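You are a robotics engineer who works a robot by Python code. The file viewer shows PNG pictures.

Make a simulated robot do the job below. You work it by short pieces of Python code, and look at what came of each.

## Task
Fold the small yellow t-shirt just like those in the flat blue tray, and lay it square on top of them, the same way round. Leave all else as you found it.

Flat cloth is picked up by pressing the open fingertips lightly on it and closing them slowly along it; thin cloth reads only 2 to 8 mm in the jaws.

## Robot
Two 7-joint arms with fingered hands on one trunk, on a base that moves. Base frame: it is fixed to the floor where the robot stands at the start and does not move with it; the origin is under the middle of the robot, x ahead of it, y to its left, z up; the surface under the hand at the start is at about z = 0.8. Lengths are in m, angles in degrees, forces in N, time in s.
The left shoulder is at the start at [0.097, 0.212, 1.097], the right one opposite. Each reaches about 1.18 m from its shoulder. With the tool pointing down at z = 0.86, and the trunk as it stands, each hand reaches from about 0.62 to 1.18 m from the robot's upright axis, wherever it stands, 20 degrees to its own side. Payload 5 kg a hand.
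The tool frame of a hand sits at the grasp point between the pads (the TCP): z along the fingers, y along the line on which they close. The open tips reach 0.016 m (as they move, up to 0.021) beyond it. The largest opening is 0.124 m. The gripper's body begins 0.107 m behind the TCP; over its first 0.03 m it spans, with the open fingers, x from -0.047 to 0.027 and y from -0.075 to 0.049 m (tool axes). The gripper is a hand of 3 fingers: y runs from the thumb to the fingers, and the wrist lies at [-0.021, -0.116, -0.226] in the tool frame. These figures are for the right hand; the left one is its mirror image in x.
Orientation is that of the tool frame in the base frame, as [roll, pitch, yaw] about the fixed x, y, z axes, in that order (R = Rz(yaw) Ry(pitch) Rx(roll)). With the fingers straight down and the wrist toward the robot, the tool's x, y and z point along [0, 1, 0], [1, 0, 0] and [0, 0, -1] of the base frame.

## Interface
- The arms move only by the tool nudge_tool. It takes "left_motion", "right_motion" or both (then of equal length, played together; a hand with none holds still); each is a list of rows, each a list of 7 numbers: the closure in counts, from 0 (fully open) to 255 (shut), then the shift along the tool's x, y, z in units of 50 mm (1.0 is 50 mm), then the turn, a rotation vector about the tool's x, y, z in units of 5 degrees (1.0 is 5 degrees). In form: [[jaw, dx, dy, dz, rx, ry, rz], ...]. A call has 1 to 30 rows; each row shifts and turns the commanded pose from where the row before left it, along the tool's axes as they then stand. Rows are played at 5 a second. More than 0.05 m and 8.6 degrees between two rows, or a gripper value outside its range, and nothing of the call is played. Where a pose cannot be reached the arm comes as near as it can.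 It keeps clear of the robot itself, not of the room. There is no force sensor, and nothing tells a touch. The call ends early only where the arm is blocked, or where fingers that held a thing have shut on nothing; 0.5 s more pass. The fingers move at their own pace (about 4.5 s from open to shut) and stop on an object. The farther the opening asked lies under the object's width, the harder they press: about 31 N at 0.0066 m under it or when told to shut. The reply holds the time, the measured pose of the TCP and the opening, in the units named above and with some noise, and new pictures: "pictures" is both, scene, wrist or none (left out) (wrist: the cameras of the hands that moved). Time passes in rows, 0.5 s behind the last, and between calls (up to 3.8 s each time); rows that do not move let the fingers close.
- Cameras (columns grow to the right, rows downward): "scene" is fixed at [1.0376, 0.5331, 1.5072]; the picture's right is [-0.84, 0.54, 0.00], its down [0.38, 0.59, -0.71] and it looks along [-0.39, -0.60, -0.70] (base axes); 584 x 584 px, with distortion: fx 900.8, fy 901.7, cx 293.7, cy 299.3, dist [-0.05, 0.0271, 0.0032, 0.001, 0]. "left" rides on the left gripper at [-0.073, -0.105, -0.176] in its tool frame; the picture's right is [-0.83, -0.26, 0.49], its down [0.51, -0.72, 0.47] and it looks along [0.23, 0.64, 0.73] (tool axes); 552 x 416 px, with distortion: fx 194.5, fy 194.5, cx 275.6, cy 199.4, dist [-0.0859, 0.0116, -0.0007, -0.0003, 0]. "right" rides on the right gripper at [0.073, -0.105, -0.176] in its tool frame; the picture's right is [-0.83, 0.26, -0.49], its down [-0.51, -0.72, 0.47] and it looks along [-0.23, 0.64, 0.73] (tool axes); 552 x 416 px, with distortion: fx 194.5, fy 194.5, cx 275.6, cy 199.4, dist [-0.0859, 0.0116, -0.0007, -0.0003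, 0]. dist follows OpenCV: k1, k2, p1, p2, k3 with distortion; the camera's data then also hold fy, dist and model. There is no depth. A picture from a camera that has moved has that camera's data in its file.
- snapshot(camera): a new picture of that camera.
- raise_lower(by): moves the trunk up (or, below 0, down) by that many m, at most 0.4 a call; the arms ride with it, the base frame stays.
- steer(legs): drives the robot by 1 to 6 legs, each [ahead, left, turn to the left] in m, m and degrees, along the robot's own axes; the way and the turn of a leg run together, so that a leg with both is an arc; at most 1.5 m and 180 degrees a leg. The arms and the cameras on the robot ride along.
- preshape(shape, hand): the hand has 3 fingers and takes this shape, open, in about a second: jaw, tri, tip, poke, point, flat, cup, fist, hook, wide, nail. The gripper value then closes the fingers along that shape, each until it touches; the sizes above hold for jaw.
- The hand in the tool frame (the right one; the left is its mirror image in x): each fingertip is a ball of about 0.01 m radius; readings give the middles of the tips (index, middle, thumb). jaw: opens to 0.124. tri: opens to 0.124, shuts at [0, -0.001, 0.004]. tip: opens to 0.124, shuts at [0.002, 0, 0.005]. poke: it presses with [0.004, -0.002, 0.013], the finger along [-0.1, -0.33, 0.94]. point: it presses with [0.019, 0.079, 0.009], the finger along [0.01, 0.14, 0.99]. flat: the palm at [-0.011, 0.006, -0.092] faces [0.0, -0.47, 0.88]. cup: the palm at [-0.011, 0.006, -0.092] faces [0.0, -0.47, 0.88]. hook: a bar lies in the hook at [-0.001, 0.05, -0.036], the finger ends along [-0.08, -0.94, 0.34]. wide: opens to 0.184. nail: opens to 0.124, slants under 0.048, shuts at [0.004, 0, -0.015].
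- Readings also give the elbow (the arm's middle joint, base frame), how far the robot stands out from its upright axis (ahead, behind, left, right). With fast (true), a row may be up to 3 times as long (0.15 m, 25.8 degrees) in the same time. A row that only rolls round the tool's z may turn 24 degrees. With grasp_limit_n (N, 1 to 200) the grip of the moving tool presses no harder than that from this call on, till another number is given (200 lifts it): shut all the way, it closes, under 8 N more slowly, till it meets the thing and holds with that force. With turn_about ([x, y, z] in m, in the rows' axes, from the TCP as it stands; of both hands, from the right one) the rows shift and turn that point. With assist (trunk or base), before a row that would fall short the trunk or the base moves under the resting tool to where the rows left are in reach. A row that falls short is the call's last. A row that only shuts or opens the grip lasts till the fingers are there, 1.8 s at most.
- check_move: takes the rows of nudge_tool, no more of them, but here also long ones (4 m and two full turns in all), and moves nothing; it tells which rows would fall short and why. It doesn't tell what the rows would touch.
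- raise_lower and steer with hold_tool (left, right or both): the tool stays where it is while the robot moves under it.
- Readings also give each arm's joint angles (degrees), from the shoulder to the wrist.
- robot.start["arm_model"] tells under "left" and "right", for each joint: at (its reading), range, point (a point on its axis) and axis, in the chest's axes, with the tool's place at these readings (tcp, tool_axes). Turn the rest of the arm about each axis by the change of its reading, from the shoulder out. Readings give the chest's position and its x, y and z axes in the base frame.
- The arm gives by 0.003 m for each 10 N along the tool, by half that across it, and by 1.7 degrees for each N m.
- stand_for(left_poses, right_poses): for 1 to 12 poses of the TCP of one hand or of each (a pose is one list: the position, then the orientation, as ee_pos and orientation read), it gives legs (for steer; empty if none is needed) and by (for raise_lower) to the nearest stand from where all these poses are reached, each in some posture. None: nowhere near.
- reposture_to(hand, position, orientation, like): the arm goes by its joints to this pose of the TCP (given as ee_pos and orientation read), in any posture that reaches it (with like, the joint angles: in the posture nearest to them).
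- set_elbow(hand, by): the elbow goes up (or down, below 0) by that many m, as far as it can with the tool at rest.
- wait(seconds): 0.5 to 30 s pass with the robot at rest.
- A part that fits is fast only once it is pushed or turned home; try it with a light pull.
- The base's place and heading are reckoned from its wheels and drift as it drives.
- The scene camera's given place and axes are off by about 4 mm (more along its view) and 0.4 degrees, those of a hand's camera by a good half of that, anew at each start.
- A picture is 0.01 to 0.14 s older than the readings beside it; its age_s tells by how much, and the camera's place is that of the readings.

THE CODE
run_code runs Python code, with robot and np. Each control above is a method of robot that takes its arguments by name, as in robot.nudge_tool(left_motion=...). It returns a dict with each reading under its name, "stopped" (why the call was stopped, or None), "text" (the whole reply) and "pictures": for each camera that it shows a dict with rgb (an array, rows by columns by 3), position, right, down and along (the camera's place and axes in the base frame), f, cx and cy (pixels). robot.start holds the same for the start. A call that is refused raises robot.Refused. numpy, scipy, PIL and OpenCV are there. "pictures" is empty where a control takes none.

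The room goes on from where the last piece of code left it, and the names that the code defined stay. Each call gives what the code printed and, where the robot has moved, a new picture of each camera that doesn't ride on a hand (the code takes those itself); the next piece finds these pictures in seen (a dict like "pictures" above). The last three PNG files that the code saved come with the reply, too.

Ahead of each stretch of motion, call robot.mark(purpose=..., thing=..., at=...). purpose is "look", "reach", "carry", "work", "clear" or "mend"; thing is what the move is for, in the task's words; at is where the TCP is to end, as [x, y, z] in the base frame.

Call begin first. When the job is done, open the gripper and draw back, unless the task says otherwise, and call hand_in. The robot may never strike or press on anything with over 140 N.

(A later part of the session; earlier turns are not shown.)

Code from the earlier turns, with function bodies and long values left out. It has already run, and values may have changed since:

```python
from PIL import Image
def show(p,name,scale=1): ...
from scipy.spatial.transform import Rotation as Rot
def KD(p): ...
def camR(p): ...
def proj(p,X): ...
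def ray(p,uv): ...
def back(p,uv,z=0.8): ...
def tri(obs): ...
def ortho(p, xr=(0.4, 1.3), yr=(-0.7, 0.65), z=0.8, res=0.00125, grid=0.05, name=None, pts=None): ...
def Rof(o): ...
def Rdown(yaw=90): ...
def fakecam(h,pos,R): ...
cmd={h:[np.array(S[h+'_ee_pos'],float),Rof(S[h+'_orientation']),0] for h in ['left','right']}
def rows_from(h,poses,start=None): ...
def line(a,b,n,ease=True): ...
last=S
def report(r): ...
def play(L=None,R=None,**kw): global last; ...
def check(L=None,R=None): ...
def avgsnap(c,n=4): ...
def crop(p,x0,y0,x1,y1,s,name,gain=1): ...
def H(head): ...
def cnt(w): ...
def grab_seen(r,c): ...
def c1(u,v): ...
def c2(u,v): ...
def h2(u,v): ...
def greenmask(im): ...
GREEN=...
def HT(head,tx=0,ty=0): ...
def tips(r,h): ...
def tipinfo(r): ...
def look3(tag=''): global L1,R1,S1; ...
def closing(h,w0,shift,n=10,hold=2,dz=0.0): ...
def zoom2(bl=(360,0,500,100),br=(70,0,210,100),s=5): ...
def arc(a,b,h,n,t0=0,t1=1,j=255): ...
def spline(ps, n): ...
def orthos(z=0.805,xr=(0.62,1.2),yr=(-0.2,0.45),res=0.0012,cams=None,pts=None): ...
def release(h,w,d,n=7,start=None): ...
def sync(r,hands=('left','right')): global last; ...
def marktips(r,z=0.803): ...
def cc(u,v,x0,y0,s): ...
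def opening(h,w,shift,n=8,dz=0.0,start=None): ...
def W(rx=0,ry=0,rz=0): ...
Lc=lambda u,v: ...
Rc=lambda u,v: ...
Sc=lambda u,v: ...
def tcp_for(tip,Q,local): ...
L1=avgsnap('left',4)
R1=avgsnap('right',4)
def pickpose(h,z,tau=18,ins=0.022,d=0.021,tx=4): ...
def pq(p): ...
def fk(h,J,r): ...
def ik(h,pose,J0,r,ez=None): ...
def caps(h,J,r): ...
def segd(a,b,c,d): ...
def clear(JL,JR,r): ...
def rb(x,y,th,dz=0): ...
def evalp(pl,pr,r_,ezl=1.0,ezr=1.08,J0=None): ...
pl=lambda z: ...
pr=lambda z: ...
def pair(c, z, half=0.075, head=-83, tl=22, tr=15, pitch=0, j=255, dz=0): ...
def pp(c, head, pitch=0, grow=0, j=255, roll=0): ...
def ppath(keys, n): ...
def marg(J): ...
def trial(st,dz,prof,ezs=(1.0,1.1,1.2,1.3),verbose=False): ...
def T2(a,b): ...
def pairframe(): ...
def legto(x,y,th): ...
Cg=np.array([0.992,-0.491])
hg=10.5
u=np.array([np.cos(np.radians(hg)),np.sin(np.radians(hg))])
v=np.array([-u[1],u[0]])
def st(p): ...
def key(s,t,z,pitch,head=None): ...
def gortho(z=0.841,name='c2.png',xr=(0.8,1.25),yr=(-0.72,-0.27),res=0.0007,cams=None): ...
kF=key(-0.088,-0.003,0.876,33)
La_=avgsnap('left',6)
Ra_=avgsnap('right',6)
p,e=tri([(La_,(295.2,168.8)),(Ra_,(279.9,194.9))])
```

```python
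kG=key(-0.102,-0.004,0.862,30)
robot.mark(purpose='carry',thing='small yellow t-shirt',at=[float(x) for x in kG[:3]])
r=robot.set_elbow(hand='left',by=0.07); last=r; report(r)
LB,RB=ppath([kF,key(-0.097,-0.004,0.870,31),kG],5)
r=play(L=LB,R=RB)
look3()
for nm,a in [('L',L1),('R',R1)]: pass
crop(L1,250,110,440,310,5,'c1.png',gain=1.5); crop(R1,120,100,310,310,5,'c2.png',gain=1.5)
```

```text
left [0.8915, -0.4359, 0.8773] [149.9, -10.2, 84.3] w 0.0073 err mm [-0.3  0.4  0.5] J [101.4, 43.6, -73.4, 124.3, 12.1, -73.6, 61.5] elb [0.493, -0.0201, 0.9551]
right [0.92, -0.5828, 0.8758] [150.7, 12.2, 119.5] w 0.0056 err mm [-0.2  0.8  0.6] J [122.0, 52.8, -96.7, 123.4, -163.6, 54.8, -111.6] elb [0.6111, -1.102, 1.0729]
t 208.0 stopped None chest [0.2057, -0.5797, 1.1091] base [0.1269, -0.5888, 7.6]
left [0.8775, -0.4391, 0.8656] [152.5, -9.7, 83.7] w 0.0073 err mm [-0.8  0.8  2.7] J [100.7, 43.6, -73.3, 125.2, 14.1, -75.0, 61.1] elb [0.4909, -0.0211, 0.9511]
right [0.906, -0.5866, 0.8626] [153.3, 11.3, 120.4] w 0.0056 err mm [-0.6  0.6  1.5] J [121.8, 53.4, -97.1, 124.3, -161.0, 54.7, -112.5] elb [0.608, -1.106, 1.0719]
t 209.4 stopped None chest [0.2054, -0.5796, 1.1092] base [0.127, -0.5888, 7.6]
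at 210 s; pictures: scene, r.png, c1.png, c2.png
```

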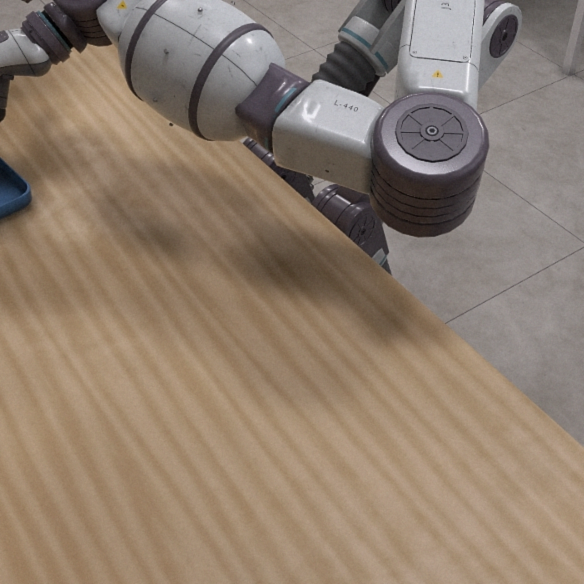

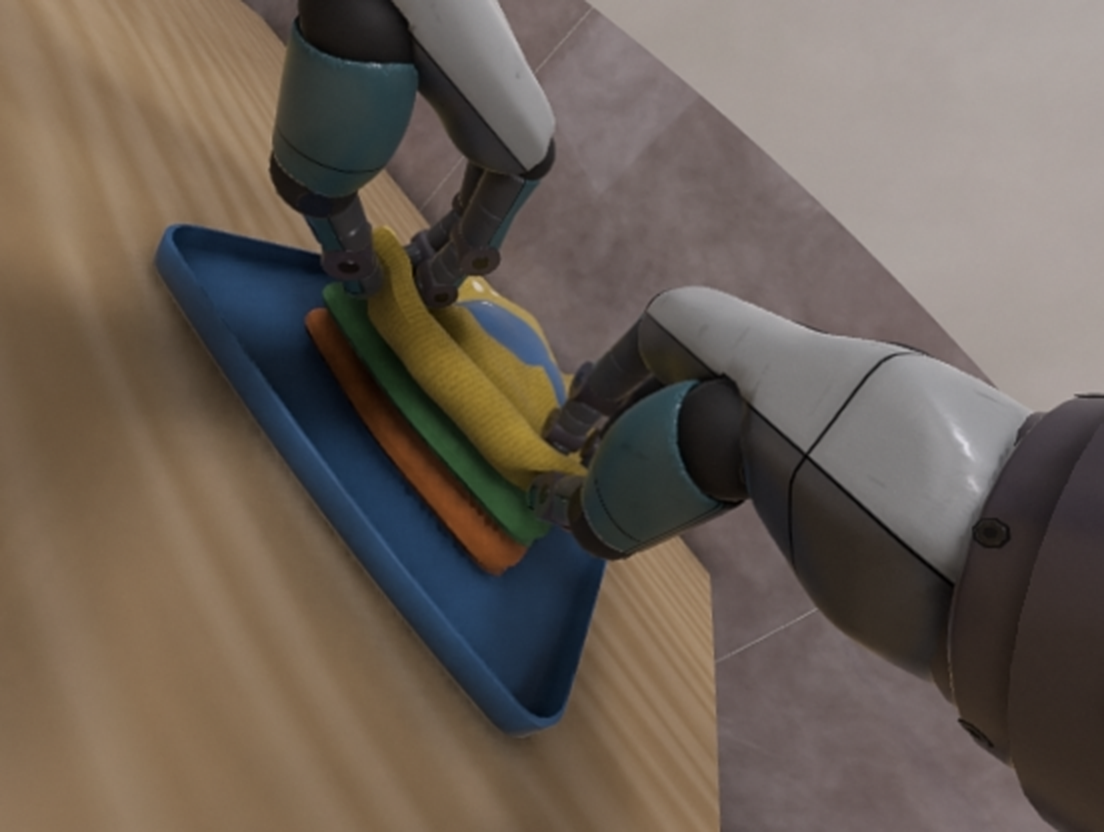

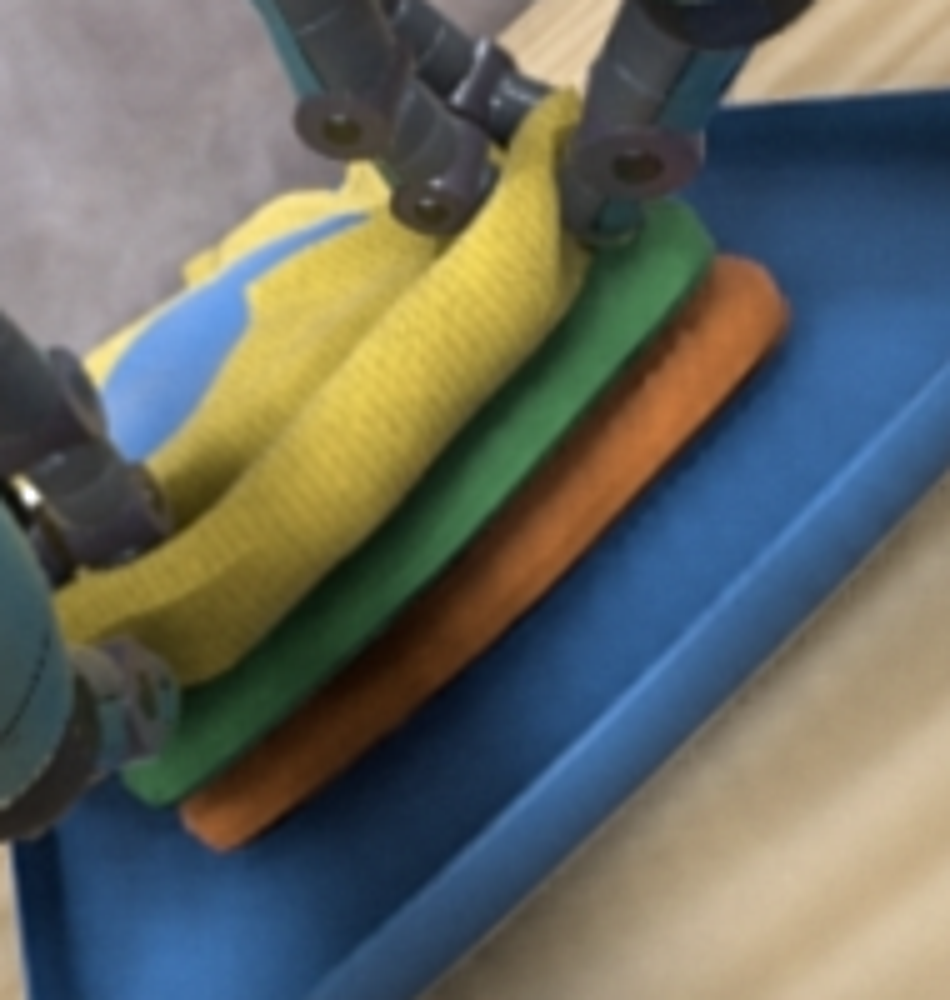

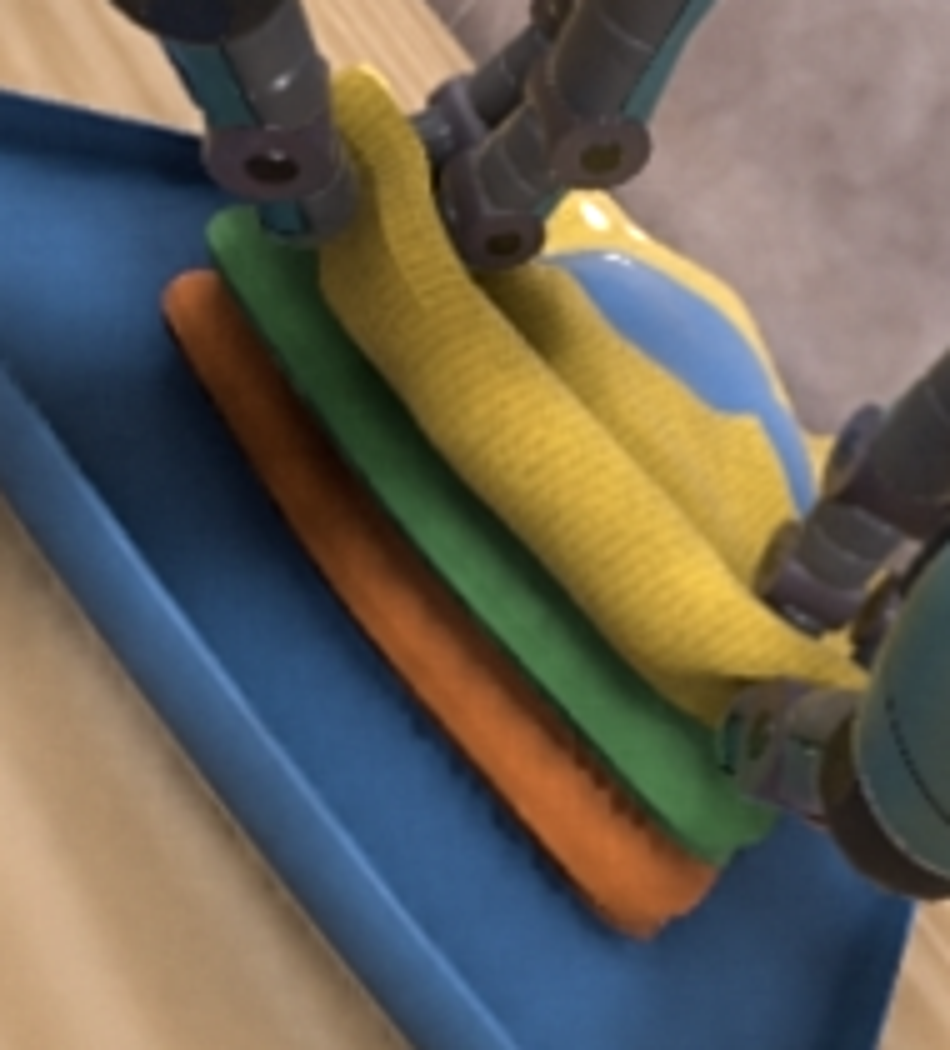

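```python
p,e=tri([(L1,(298.5,166.5)),(R1,(266.5,181.9))]); print('near notch',st(p),p[2].round(3),np.round(e,1).tolist())
seq=[(-0.102,0.866,30,0.010),(-0.103,0.868,30,0.014),(-0.105,0.870,30,0.018),(-0.107,0.871,29.5,0.022),(-0.109,0.872,29,0.026),(-0.111,0.873,28.5,0.03),(-0.114,0.874,28,0.03),(-0.120,0.875,27,0.03),(-0.128,0.876,26,0.03),(-0.138,0.877,25,0.03),(-0.148,0.879,23.5,0.03),(-0.157,0.882,22,0.03),(-0.163,0.887,21,0.03)]
LB=[];RB=[]
for s_,z,pt,w in seq:
    k=key(s_,-0.004,z,pt); a,b=pp(k[:3],k[3],k[4],j=cnt(w)); LB.append(a);RB.append(b)
rc=check(L=LB,R=RB)
if rc['text'].startswith('every row'):
    robot.mark(purpose='clear',thing='small yellow t-shirt',at=[float(x) for x in k[:3]])
    r=play(L=LB,R=RB)
    look3()
```

```text
near notch [-0.0383 -0.0155] 0.88 [[1.7, 1.5], [1.6, -1.6]]
every row is in reach
left fingertips at the last pose, as now bent (base frame): [[0.831, -0.462, 0.886], [0.836, -0.438, 0.89], [0.81, -0.446, 0.885]]
right fingertips at the last pose, as now bent (base frame): [[0.855, -0.582, 0.885], [0.866, -0.606, 0.889], [0.839, -0.598, 0.882]]
left [0.8177, -0.4501, 0.8877] [161.6, -6.7, 82.3] w 0.0286 err mm [-0.7  0.8 -0.2] J [103.8, 44.1, -70.6, 130.8, 28.2, -83.3, 61.2] elb [0.4958, -0.0159, 0.974]
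right [0.8465, -0.5996, 0.8865] [161.9, 8.0, 122.0] w 0.0294 err mm [ 0.  -1.3  0.4] J [128.0, 56.0, -97.5, 130.2, -144.8, 58.9, -116.6] elb [0.5941, -1.1221, 1.107]
t 213.9 stopped None chest [0.2054, -0.5796, 1.1104] base [0.127, -0.5888, 7.6]
at 214 s; pictures: scene, l.png, r.png
```

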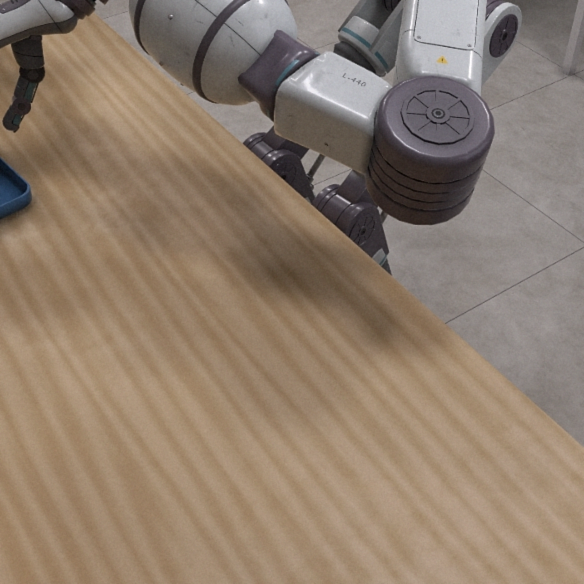

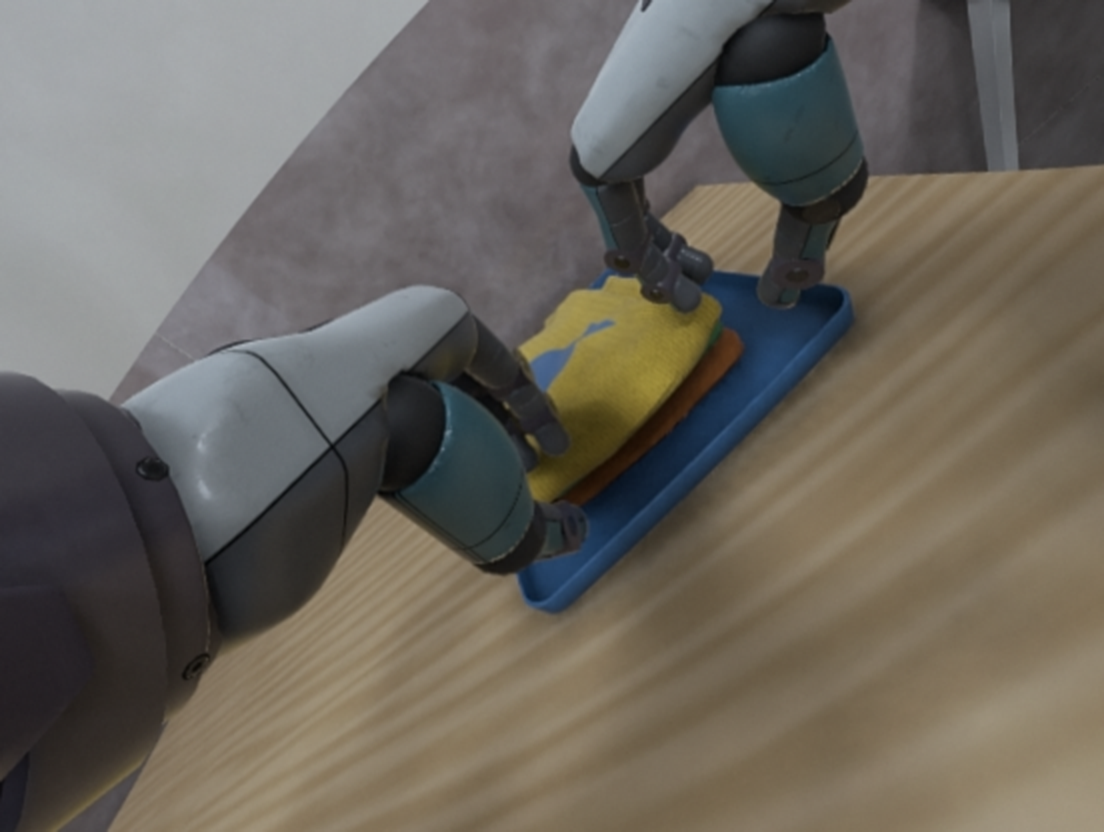

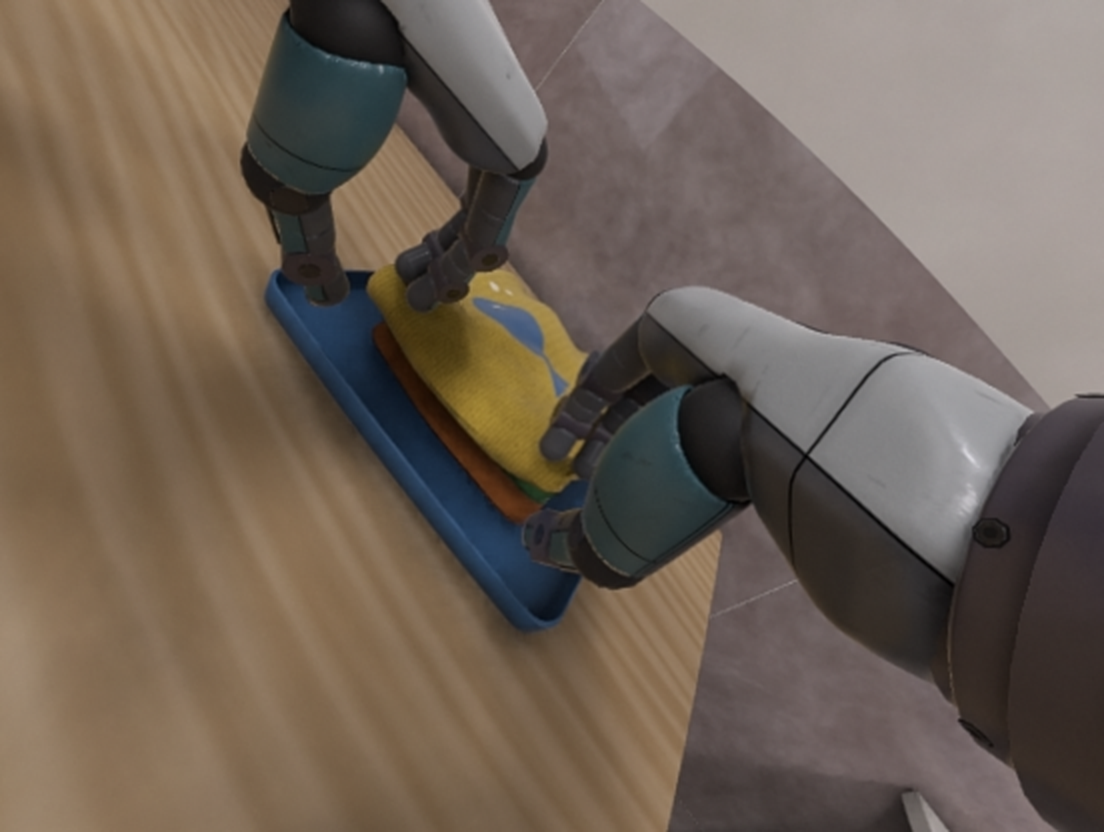

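```python
k=key(-0.07,-0.004,1.02,8); a,b=pp(k[:3],k[3],k[4],grow=0.16,j=cnt(0.05))
k2=key(-0.155,-0.004,0.93,17); a2,b2=pp(k2[:3],k2[3],k2[4],grow=0.03,j=cnt(0.05))
LB=spline([cmd['left'],a2,a],11);RB=spline([cmd['right'],b2,b],11)
rc=check(L=LB,R=RB); print(evalp(a,b,last,1.02,1.18)[2])
if rc['text'].startswith('every row'):
    robot.mark(purpose='clear',thing='small yellow t-shirt',at=[float(x) for x in a[0]])
    r=play(L=LB,R=RB)
    look3(); gortho(0.86,res=0.0006)
```

```text
every row is in reach
left fingertips at the last pose, as now bent (base frame): [[0.918, -0.366, 1.018], [0.923, -0.344, 1.019], [0.87, -0.351, 1.014]]
right fingertips at the last pose, as now bent (base frame): [[0.969, -0.64, 1.017], [0.981, -0.659, 1.019], [0.931, -0.675, 1.014]]
JL [110.  42. -52. 111.  56. -89.  39.] JR [ 141.   54.  -94.  107. -103.   60. -148.] elL [ 0.52 -0.02  1.02] elR [ 0.6  -1.11  1.18] err 0.000 0.000 [(0.206, 'cam', 'cam'), (0.233, 'hand', 'hand')]
left [0.8952, -0.3553, 1.0205] [173.7, -2.5, 81.2] w 0.0487 err mm [-0.3 -0.  -0.5] J [116.1, 45.4, -60.8, 110.7, 59.5, -83.4, 41.6] elb [0.5049, -0.005, 1.0569]
right [0.9523, -0.6604, 1.0203] [173.8, 3.3, 122.9] w 0.0493 err mm [ 0.  -0.3  1.3] J [141.3, 53.8, -93.8, 106.7, -102.9, 59.4, -147.9] elb [0.5948, -1.1098, 1.181]
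t 217.1 stopped None chest [0.2054, -0.5796, 1.1102] base [0.127, -0.5888, 7.6]
at 217 s; pictures: scene, l.png, r.png, c2.png
```

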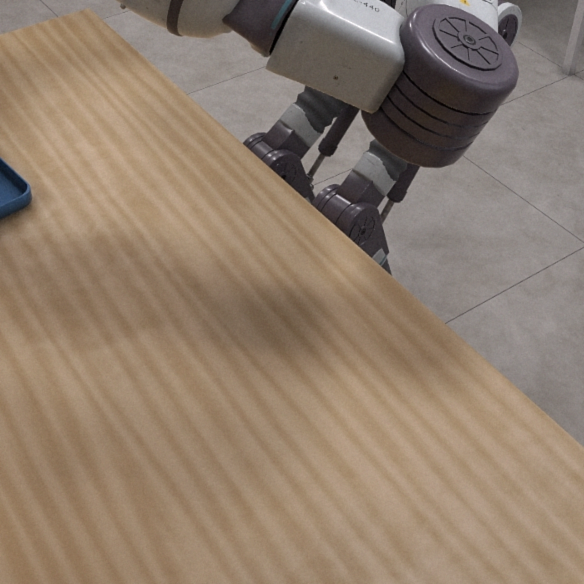

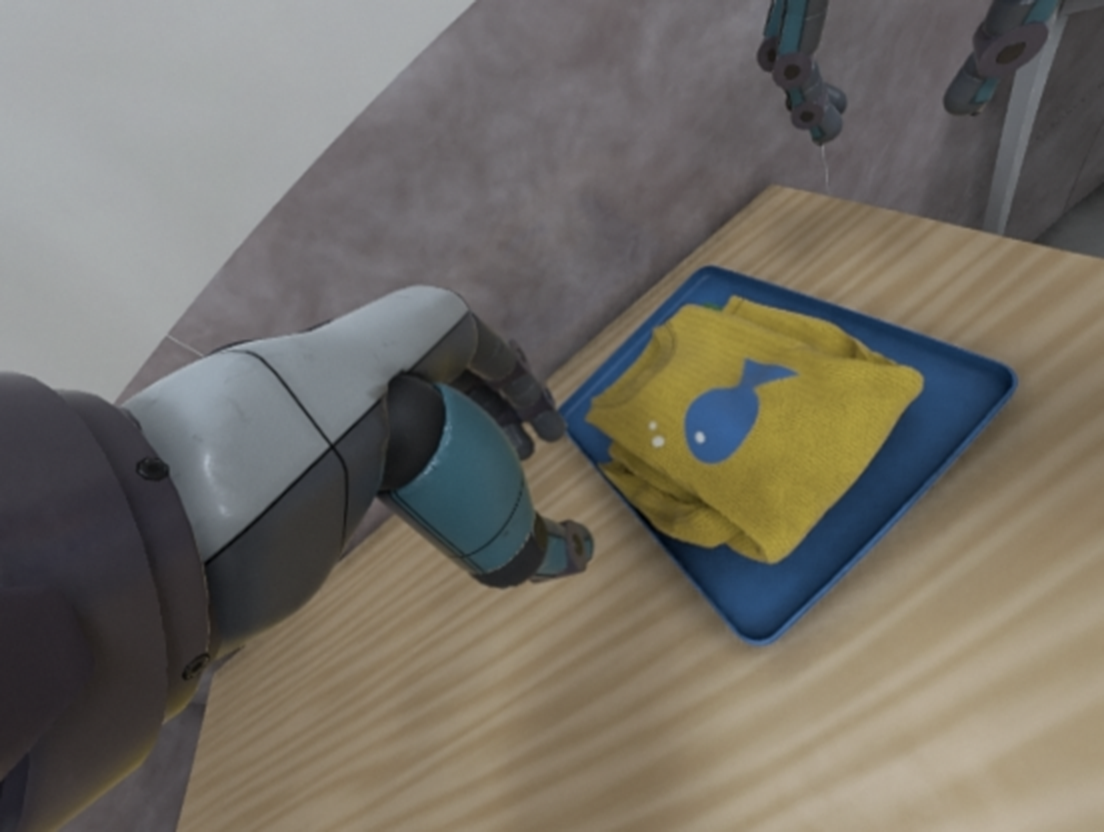

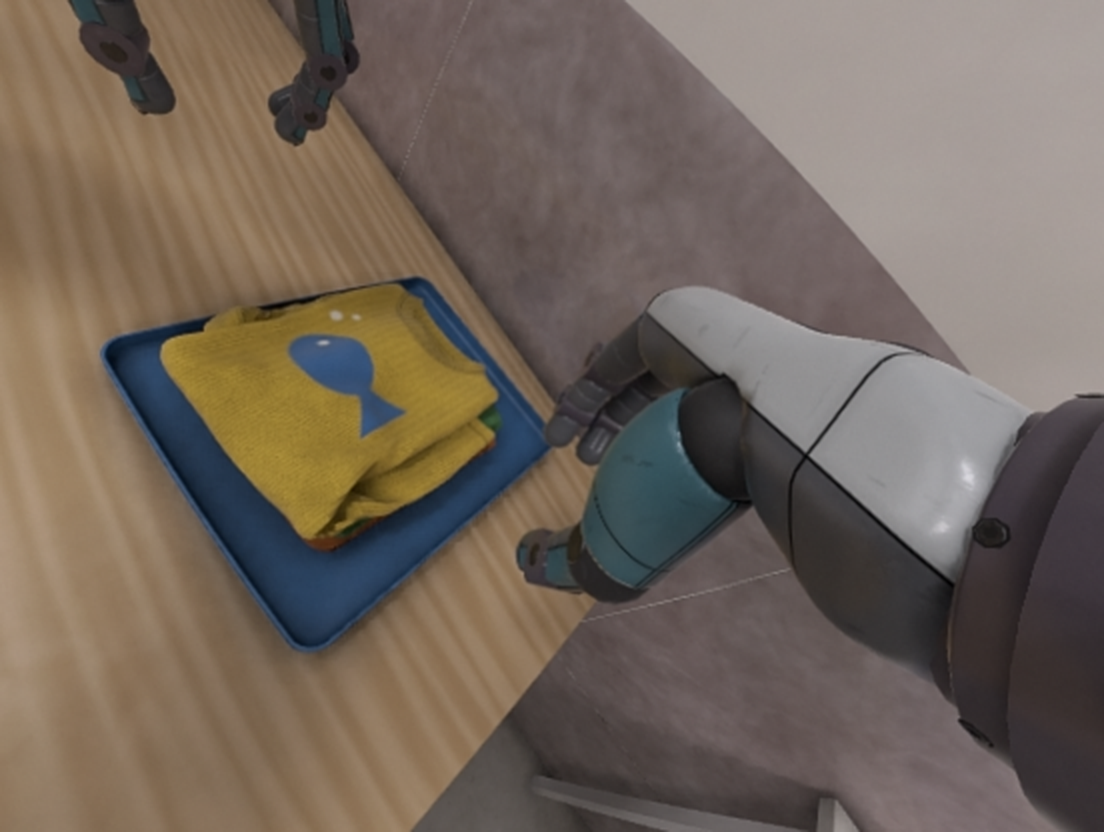

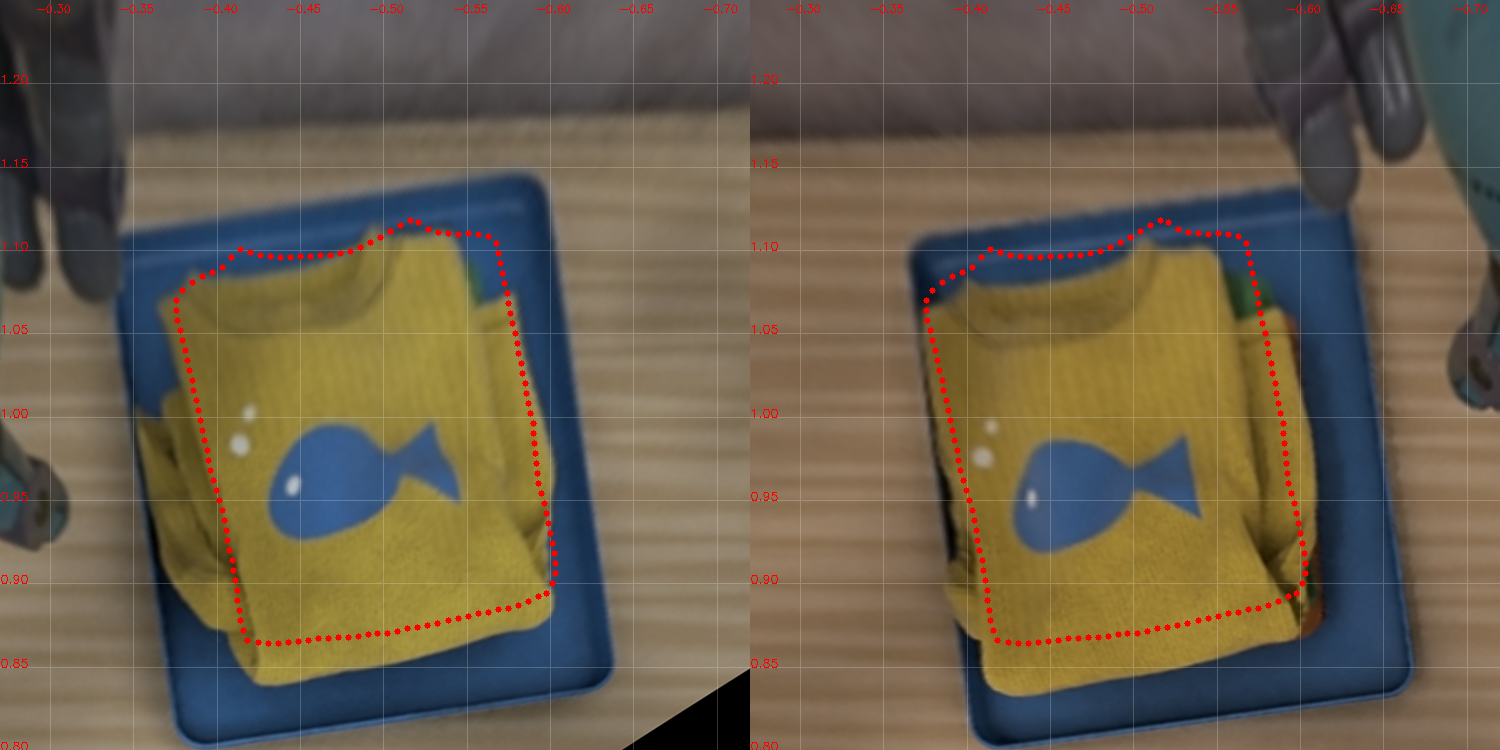

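```python
La_=avgsnap('left',8);Ra_=avgsnap('right',8)
crop(La_,275,125,475,300,6,'c1.png',gain=1.5); crop(Ra_,70,125,270,290,6,'c2.png',gain=1.5)
crop(La_,288,195,400,290,10,'c3.png',gain=1.9)
```

```text
at 217 s; pictures: c1.png, c2.png, c3.png
```

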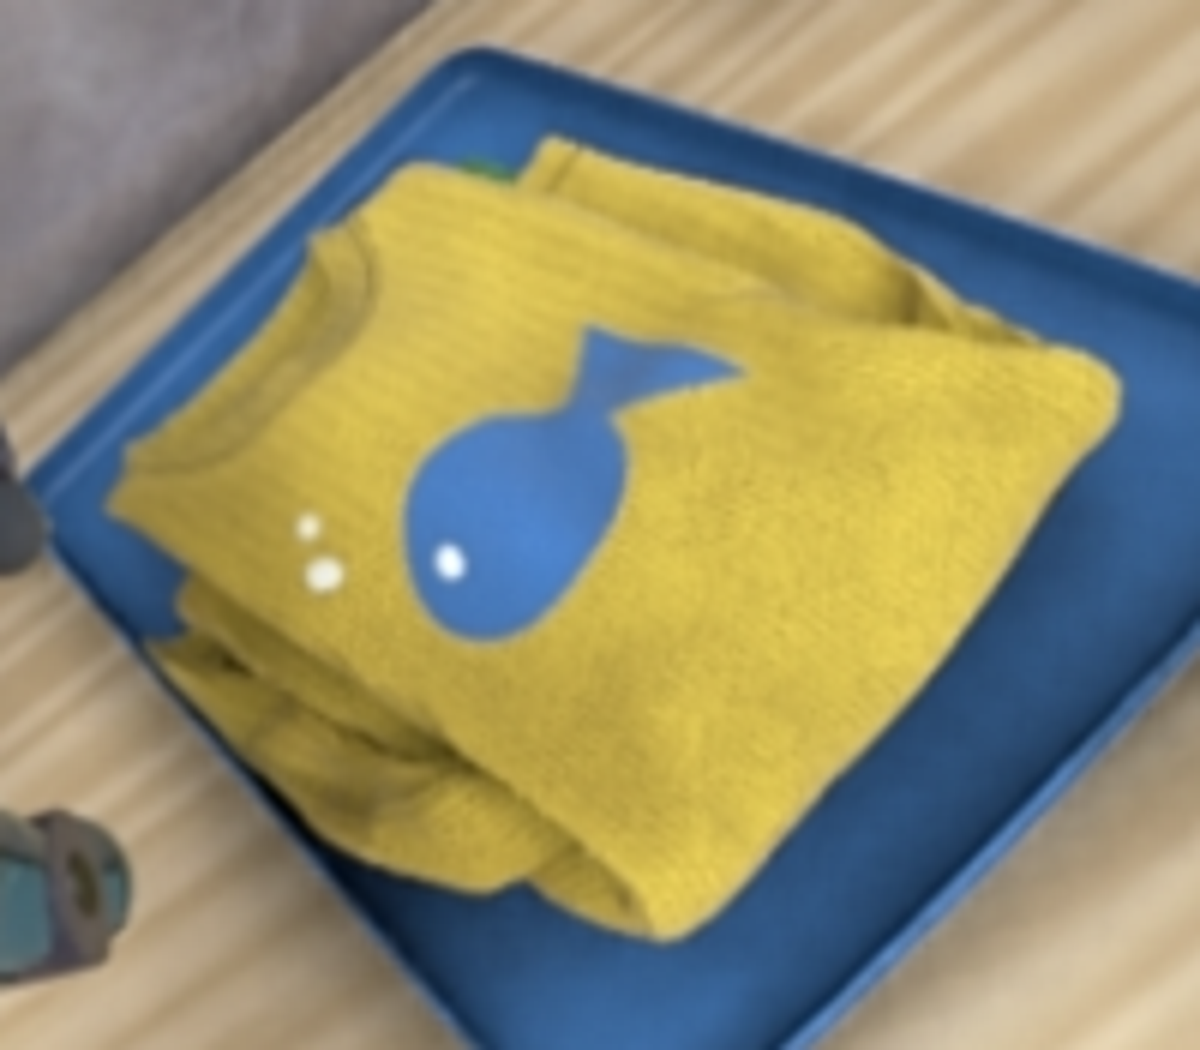

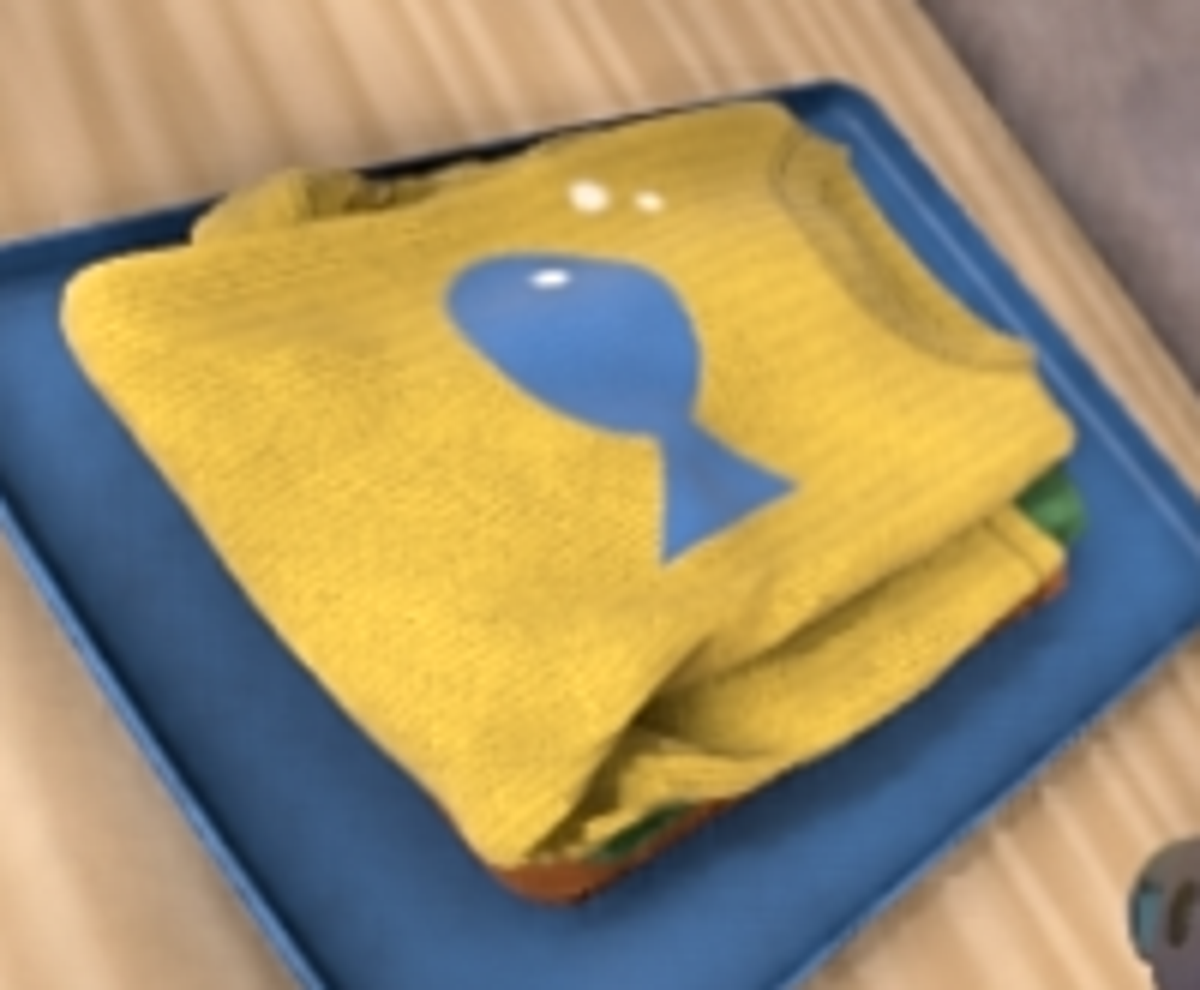

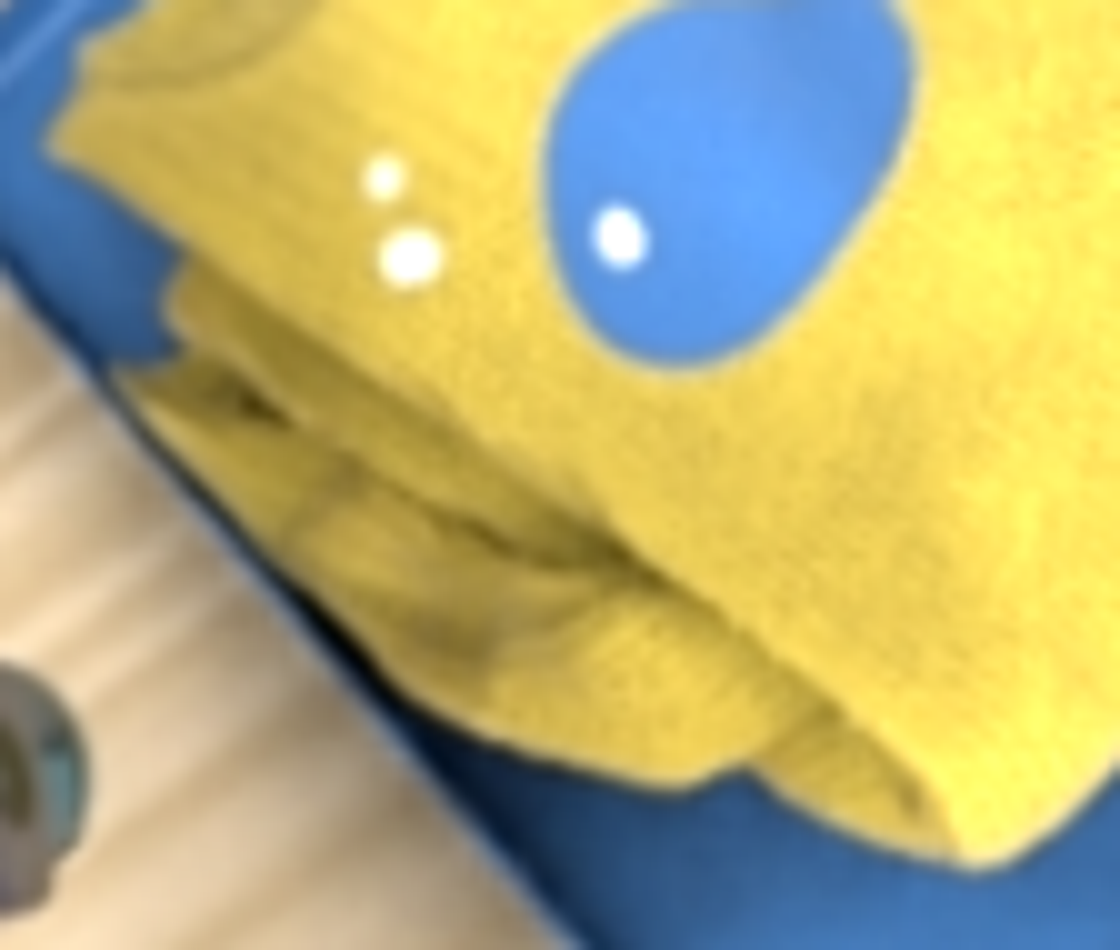

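```python
cl=lambda q:(275+q[0]/6-0.5,125+q[1]/6-0.5); cr=lambda q:(70+q[0]/6-0.5,125+q[1]/6-0.5)
pts={'eye':((450,562),(550,278)),'bub1':((324,574),(588,196)),'bub2':((308,526),(650,202)),'tail near':((745,372),(667,563)),'tail far':((587,326),(797,486)),'neck L':((127,447),(848,152)),'neck R':((310,238),(1033,347)),'sh L':((107,510),(775,103)),'sh R':((405,165),(1075,437)),'hem R':((550,137),(1065,555)),'fold L':((665,940),(65,295)),'fold R':((1118,385),(505,868)),'bulge L':((440,885),(290,170)),'tray far L':((25,495),(835,82))}
for k_,(a,b) in pts.items():
    p,e=tri([(La_,cl(a)),(Ra_,cr(b))]); print(k_,st(p),p[2].round(3),np.round(np.linalg.norm(e,axis=1),1))
for k_,a,b in [('tray near L',(760,643),(102,352)),('tray near R',(1016,382),(310,651))]:
    p,e=tri([(La_,(a[0]/2-.5,a[1]/2-.5)),(Ra_,(b[0]/2-.5,b[1]/2-.5))]); print(k_,st(p),p[2].round(3),np.round(np.linalg.norm(e,axis=1),1))
for z in (0.82,0.835,0.85):
    print(z,st(back(La_,[cl(q) for q in [(145,645),(178,605),(260,770),(330,845),(480,890),(530,878),(600,925)]],z)).tolist())
G=np.array([g[:2] for g in GREEN])+[-0.013,0.006]; sg=st(G); print(sg.min(0),sg.max(0))
print(La_['position'],st(La_['position']),Ra_['position'],st(Ra_['position']))
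```

```text
eye [-0.0343  0.0531] 0.872 [1.7 1.6]
bub1 [-0.0036  0.0787] 0.869 [1.6 1.5]
bub2 [0.0134 0.0699] 0.869 [1.5 1.4]
tail near [-0.0604 -0.0411] 0.869 [1.9 2. ]
tail far [-0.0062 -0.0375] 0.86 [1.9 1.8]
neck L [0.129  0.0854] 0.839 [1.1 1.1]
neck R [ 0.1323 -0.0299] 0.843 [1.2 1.2]
sh L [0.1046 0.1102] 0.849 [0.7 0.6]
sh R [ 0.112  -0.0721] 0.85 [1.8 1.9]
hem R [ 0.0693 -0.1065] 0.848 [1.7 1.8]
fold L [-0.1404  0.0946] 0.868 [1.6 1.5]
fold R [-0.1353 -0.0839] 0.862 [3.9 4. ]
bulge L [-0.0802  0.1222] 0.856 [4.4 4.2]
tray far L [0.1644 0.1298] 0.828 [1.3 1.3]
tray near L [-0.1632  0.1419] 0.819 [3.3 3.2]
tray near R [-0.1727 -0.1451] 0.809 [2.2 2.3]
0.82 [[0.0697, 0.1377], [0.0717, 0.1177], [-0.0031, 0.1386], [-0.0397, 0.1389], [-0.0827, 0.116], [-0.0904, 0.1035], [-0.1126, 0.1]]
0.835 [[0.0579, 0.1368], [0.0598, 0.1177], [-0.0119, 0.1377], [-0.047, 0.1379], [-0.0881, 0.116], [-0.0956, 0.1041], [-0.1168, 0.1007]]
0.85 [[0.0461, 0.1359], [0.0479, 0.1176], [-0.0207, 0.1367], [-0.0543, 0.1369], [-0.0936, 0.116], [-0.1007, 0.1046], [-0.121, 0.1013]]
[-0.1219 -0.0977] [0.1208 0.1011]
[ 0.7607 -0.4161  1.1792] [-0.2138  0.1158] [ 0.805  -0.6584  1.1785] [-0.2144 -0.1305]
at 217 s; pictures: none, as the robot has not moved
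```

```python
names=[k for k,v_ in globals().items() if isinstance(v_,dict) and 'rgb' in v_]; print(names)
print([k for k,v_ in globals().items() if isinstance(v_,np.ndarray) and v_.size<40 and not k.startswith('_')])
print(robot.start['pictures'].keys())
ps=robot.start['pictures']
ims=[ortho(ps[c_],xr=(0.55,1.25),yr=(-0.35,0.55),z=0.803,res=0.0014) for c_ in ('scene','left')]
Image.fromarray(np.hstack(ims)).save('c1.png')
import os; print(os.listdir('.'))
```

```text
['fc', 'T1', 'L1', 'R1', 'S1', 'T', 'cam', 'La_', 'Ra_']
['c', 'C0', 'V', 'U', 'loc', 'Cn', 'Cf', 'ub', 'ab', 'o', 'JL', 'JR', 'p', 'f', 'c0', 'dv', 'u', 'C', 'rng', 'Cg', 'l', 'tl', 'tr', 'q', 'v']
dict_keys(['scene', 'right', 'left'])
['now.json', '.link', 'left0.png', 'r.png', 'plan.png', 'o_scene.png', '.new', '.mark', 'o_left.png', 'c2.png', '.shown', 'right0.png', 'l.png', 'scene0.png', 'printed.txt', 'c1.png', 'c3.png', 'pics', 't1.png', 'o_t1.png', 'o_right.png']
at 217 s; pictures: c1.png
```

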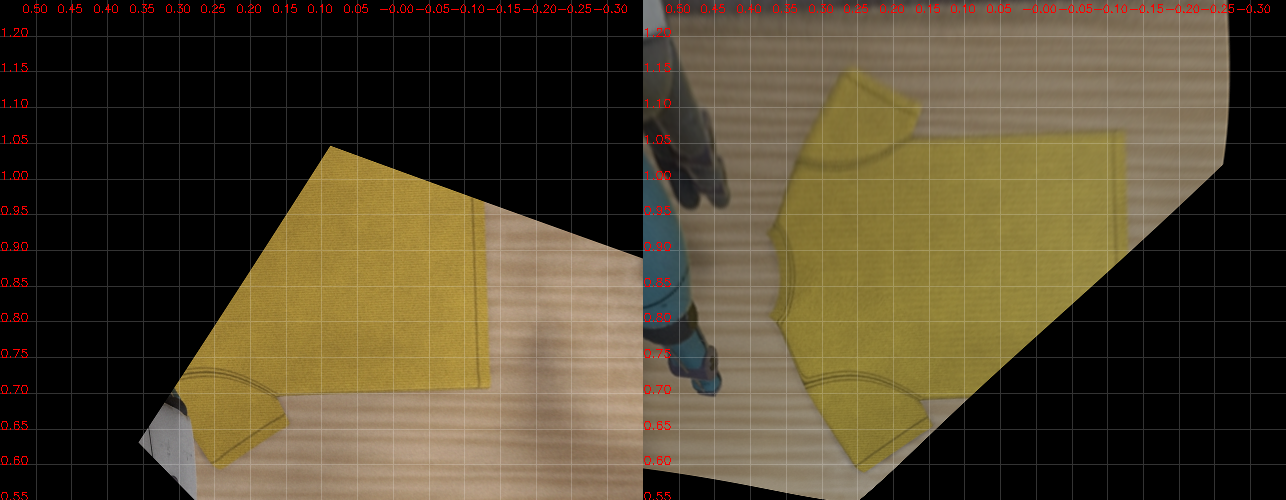

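```python
u3=np.r_[u,0];v3=np.r_[v,0]
def SP(s,t,z): return np.r_[Cg+u*s+v*t,z]
def RO(head,roll=0,pitch=0):
    # roll>0: fingers point toward -t (right); pitch>0: toward +s
    return Rot.from_rotvec(-u3*np.radians(roll))*Rot.from_rotvec(-v3*np.radians(pitch))*H(hg+head)
print(RO(0,45).apply([0,0,1])@np.c_[u3,v3,[0,0,1]])
hv=[SP(-0.005,0.185,0.878),RO(0,45),cnt(0.065)]
mid=[SP(-0.03,0.19,0.95),RO(-8,25,4),cnt(0.065)]
LB=spline([cmd['left'],mid,hv],11)
rc=check(L=LB)
print(evalp(hv,cmd['right'],last,1.0,1.18)[2])
if rc['text'].startswith('every row'):
    robot.mark(purpose='mend',thing='small yellow t-shirt',at=[float(x) for x in hv[0]])
    r=play(L=LB)
    look3(); tipinfo(r)
```

```text
[ 0.     -0.7071 -0.7071]
every row is in reach
left fingertips at the last pose, as now bent (base frame): [[0.989, -0.312, 0.88], [0.985, -0.297, 0.864], [0.918, -0.319, 0.875]]
JL [103.  57. -69.  99.  79. -38.  58.] JR [ 141.   54.  -94.  107. -103.   60. -148.] elL [0.42 0.05 1.  ] elR [ 0.6  -1.11  1.18] err 0.000 0.000 [(0.283, 'upper', 'upper'), (0.327, 'fing', 'fing')]
left [0.9531, -0.3095, 0.8778] [-180.0, 45.0, 100.5] w 0.063 err mm [-0.3  0.5 -0.2] J [90.1, 52.1, -50.1, 99.0, 73.9, -47.4, 55.0] elb [0.4139, 0.025, 0.9341]
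right [0.9523, -0.6604, 1.0203] [173.8, 3.3, 122.9] w 0.0493 err mm [ 0.  -0.3  1.3] J [141.3, 53.8, -93.8, 106.7, -102.9, 59.4, -147.9] elb [0.5948, -1.1098, 1.181]
t 220.1 stopped None chest [0.2054, -0.5796, 1.1103] base [0.1269, -0.5888, 7.6]
   left tool [[-0.0082, 0.0425, 0.0056], [0.0155, 0.0427, 0.0051], [0.0008, -0.0432, 0.0041]] z [0.8796 0.8632 0.8743]
   right tool [[0.0077, 0.034, 0.0049], [-0.0156, 0.0347, 0.0049], [-0.0001, -0.0358, 0.0032]] z [1.0187 1.0201 1.0133]
at 220 s; pictures: scene, l.png, r.png
```

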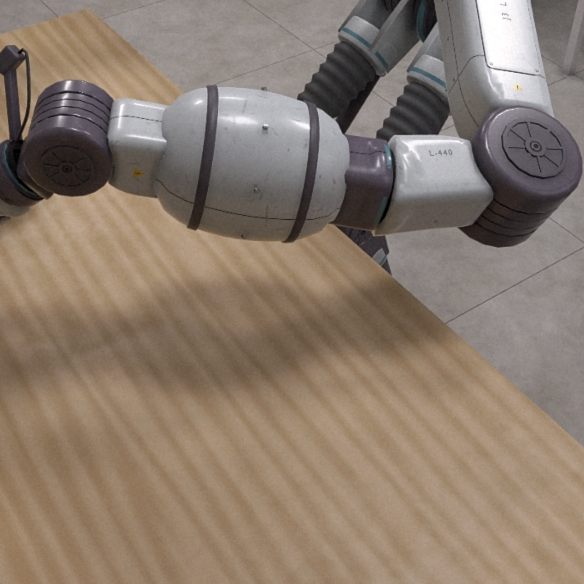

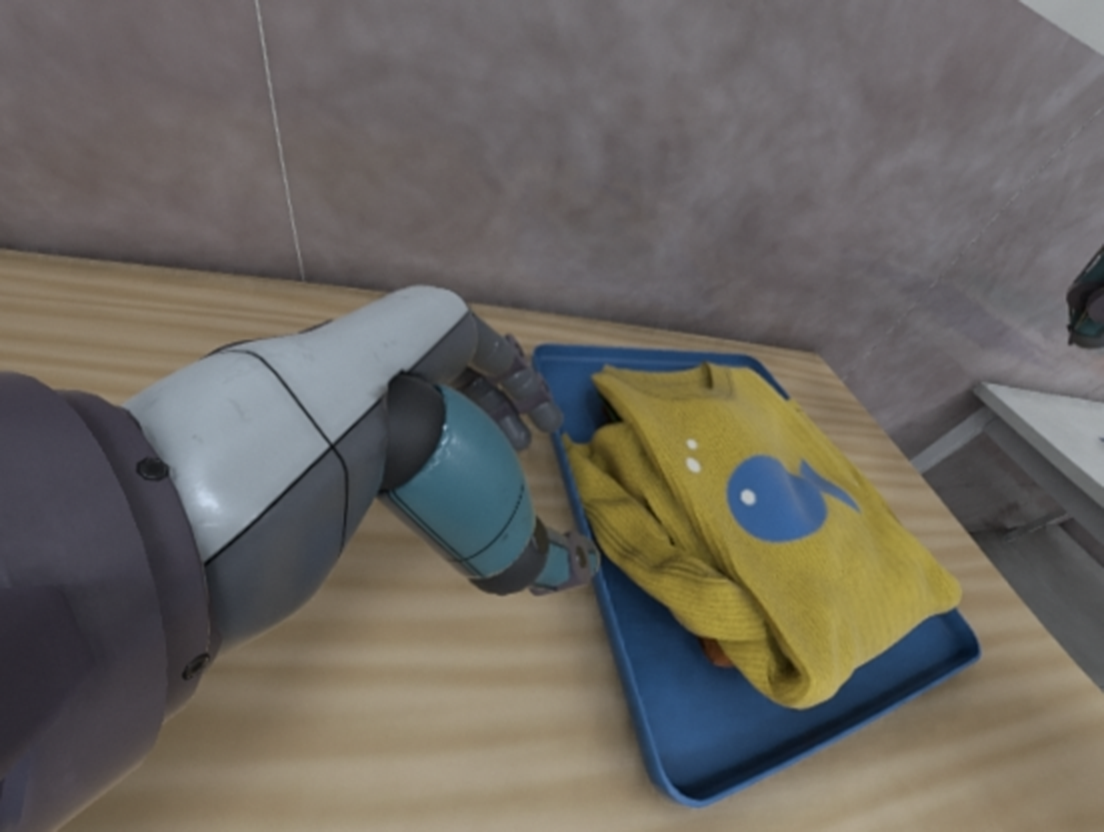

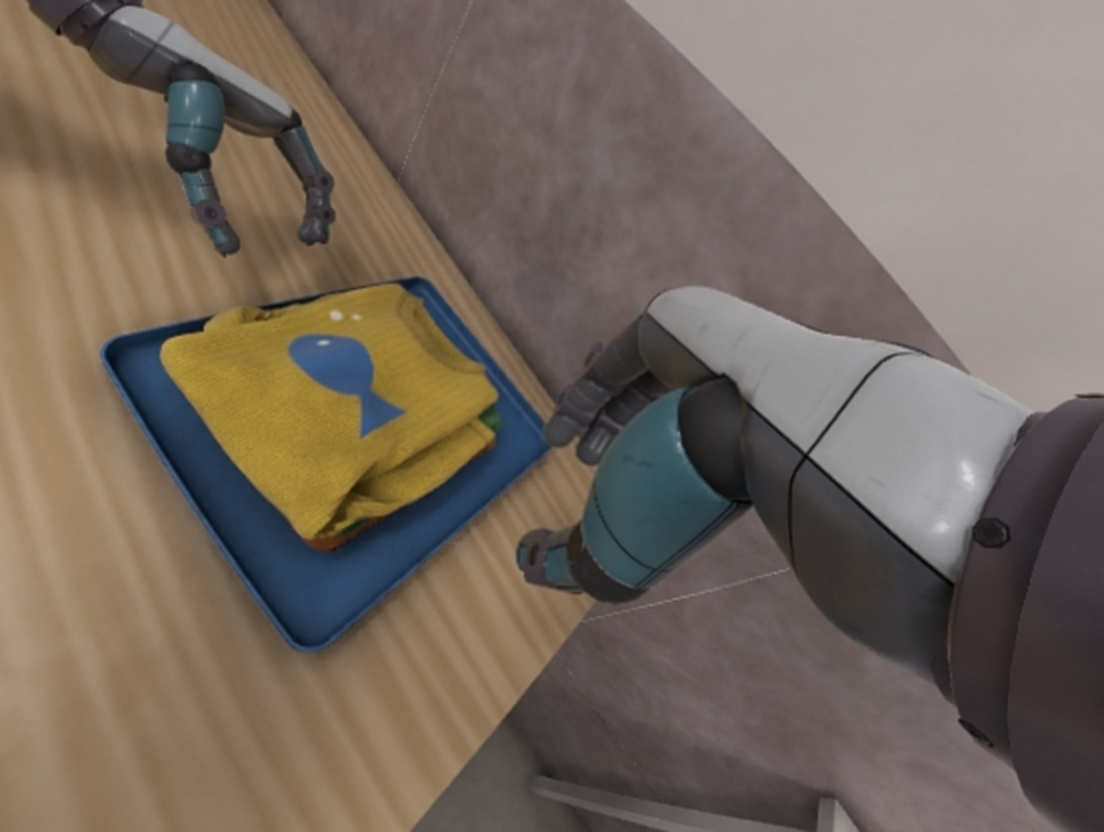

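```python
Lb_=avgsnap('left',10)
crop(Lb_,270,170,430,365,6,'c1.png',gain=1.7)
crop(Lb_,275,195,375,315,10,'c2.png',gain=1.9)
print(st(Lb_['position']),Lb_['position'])
```

```text
[-0.1106  0.2579] [ 0.8363 -0.2576  1.0524]
at 220 s; pictures: c1.png, c2.png
```

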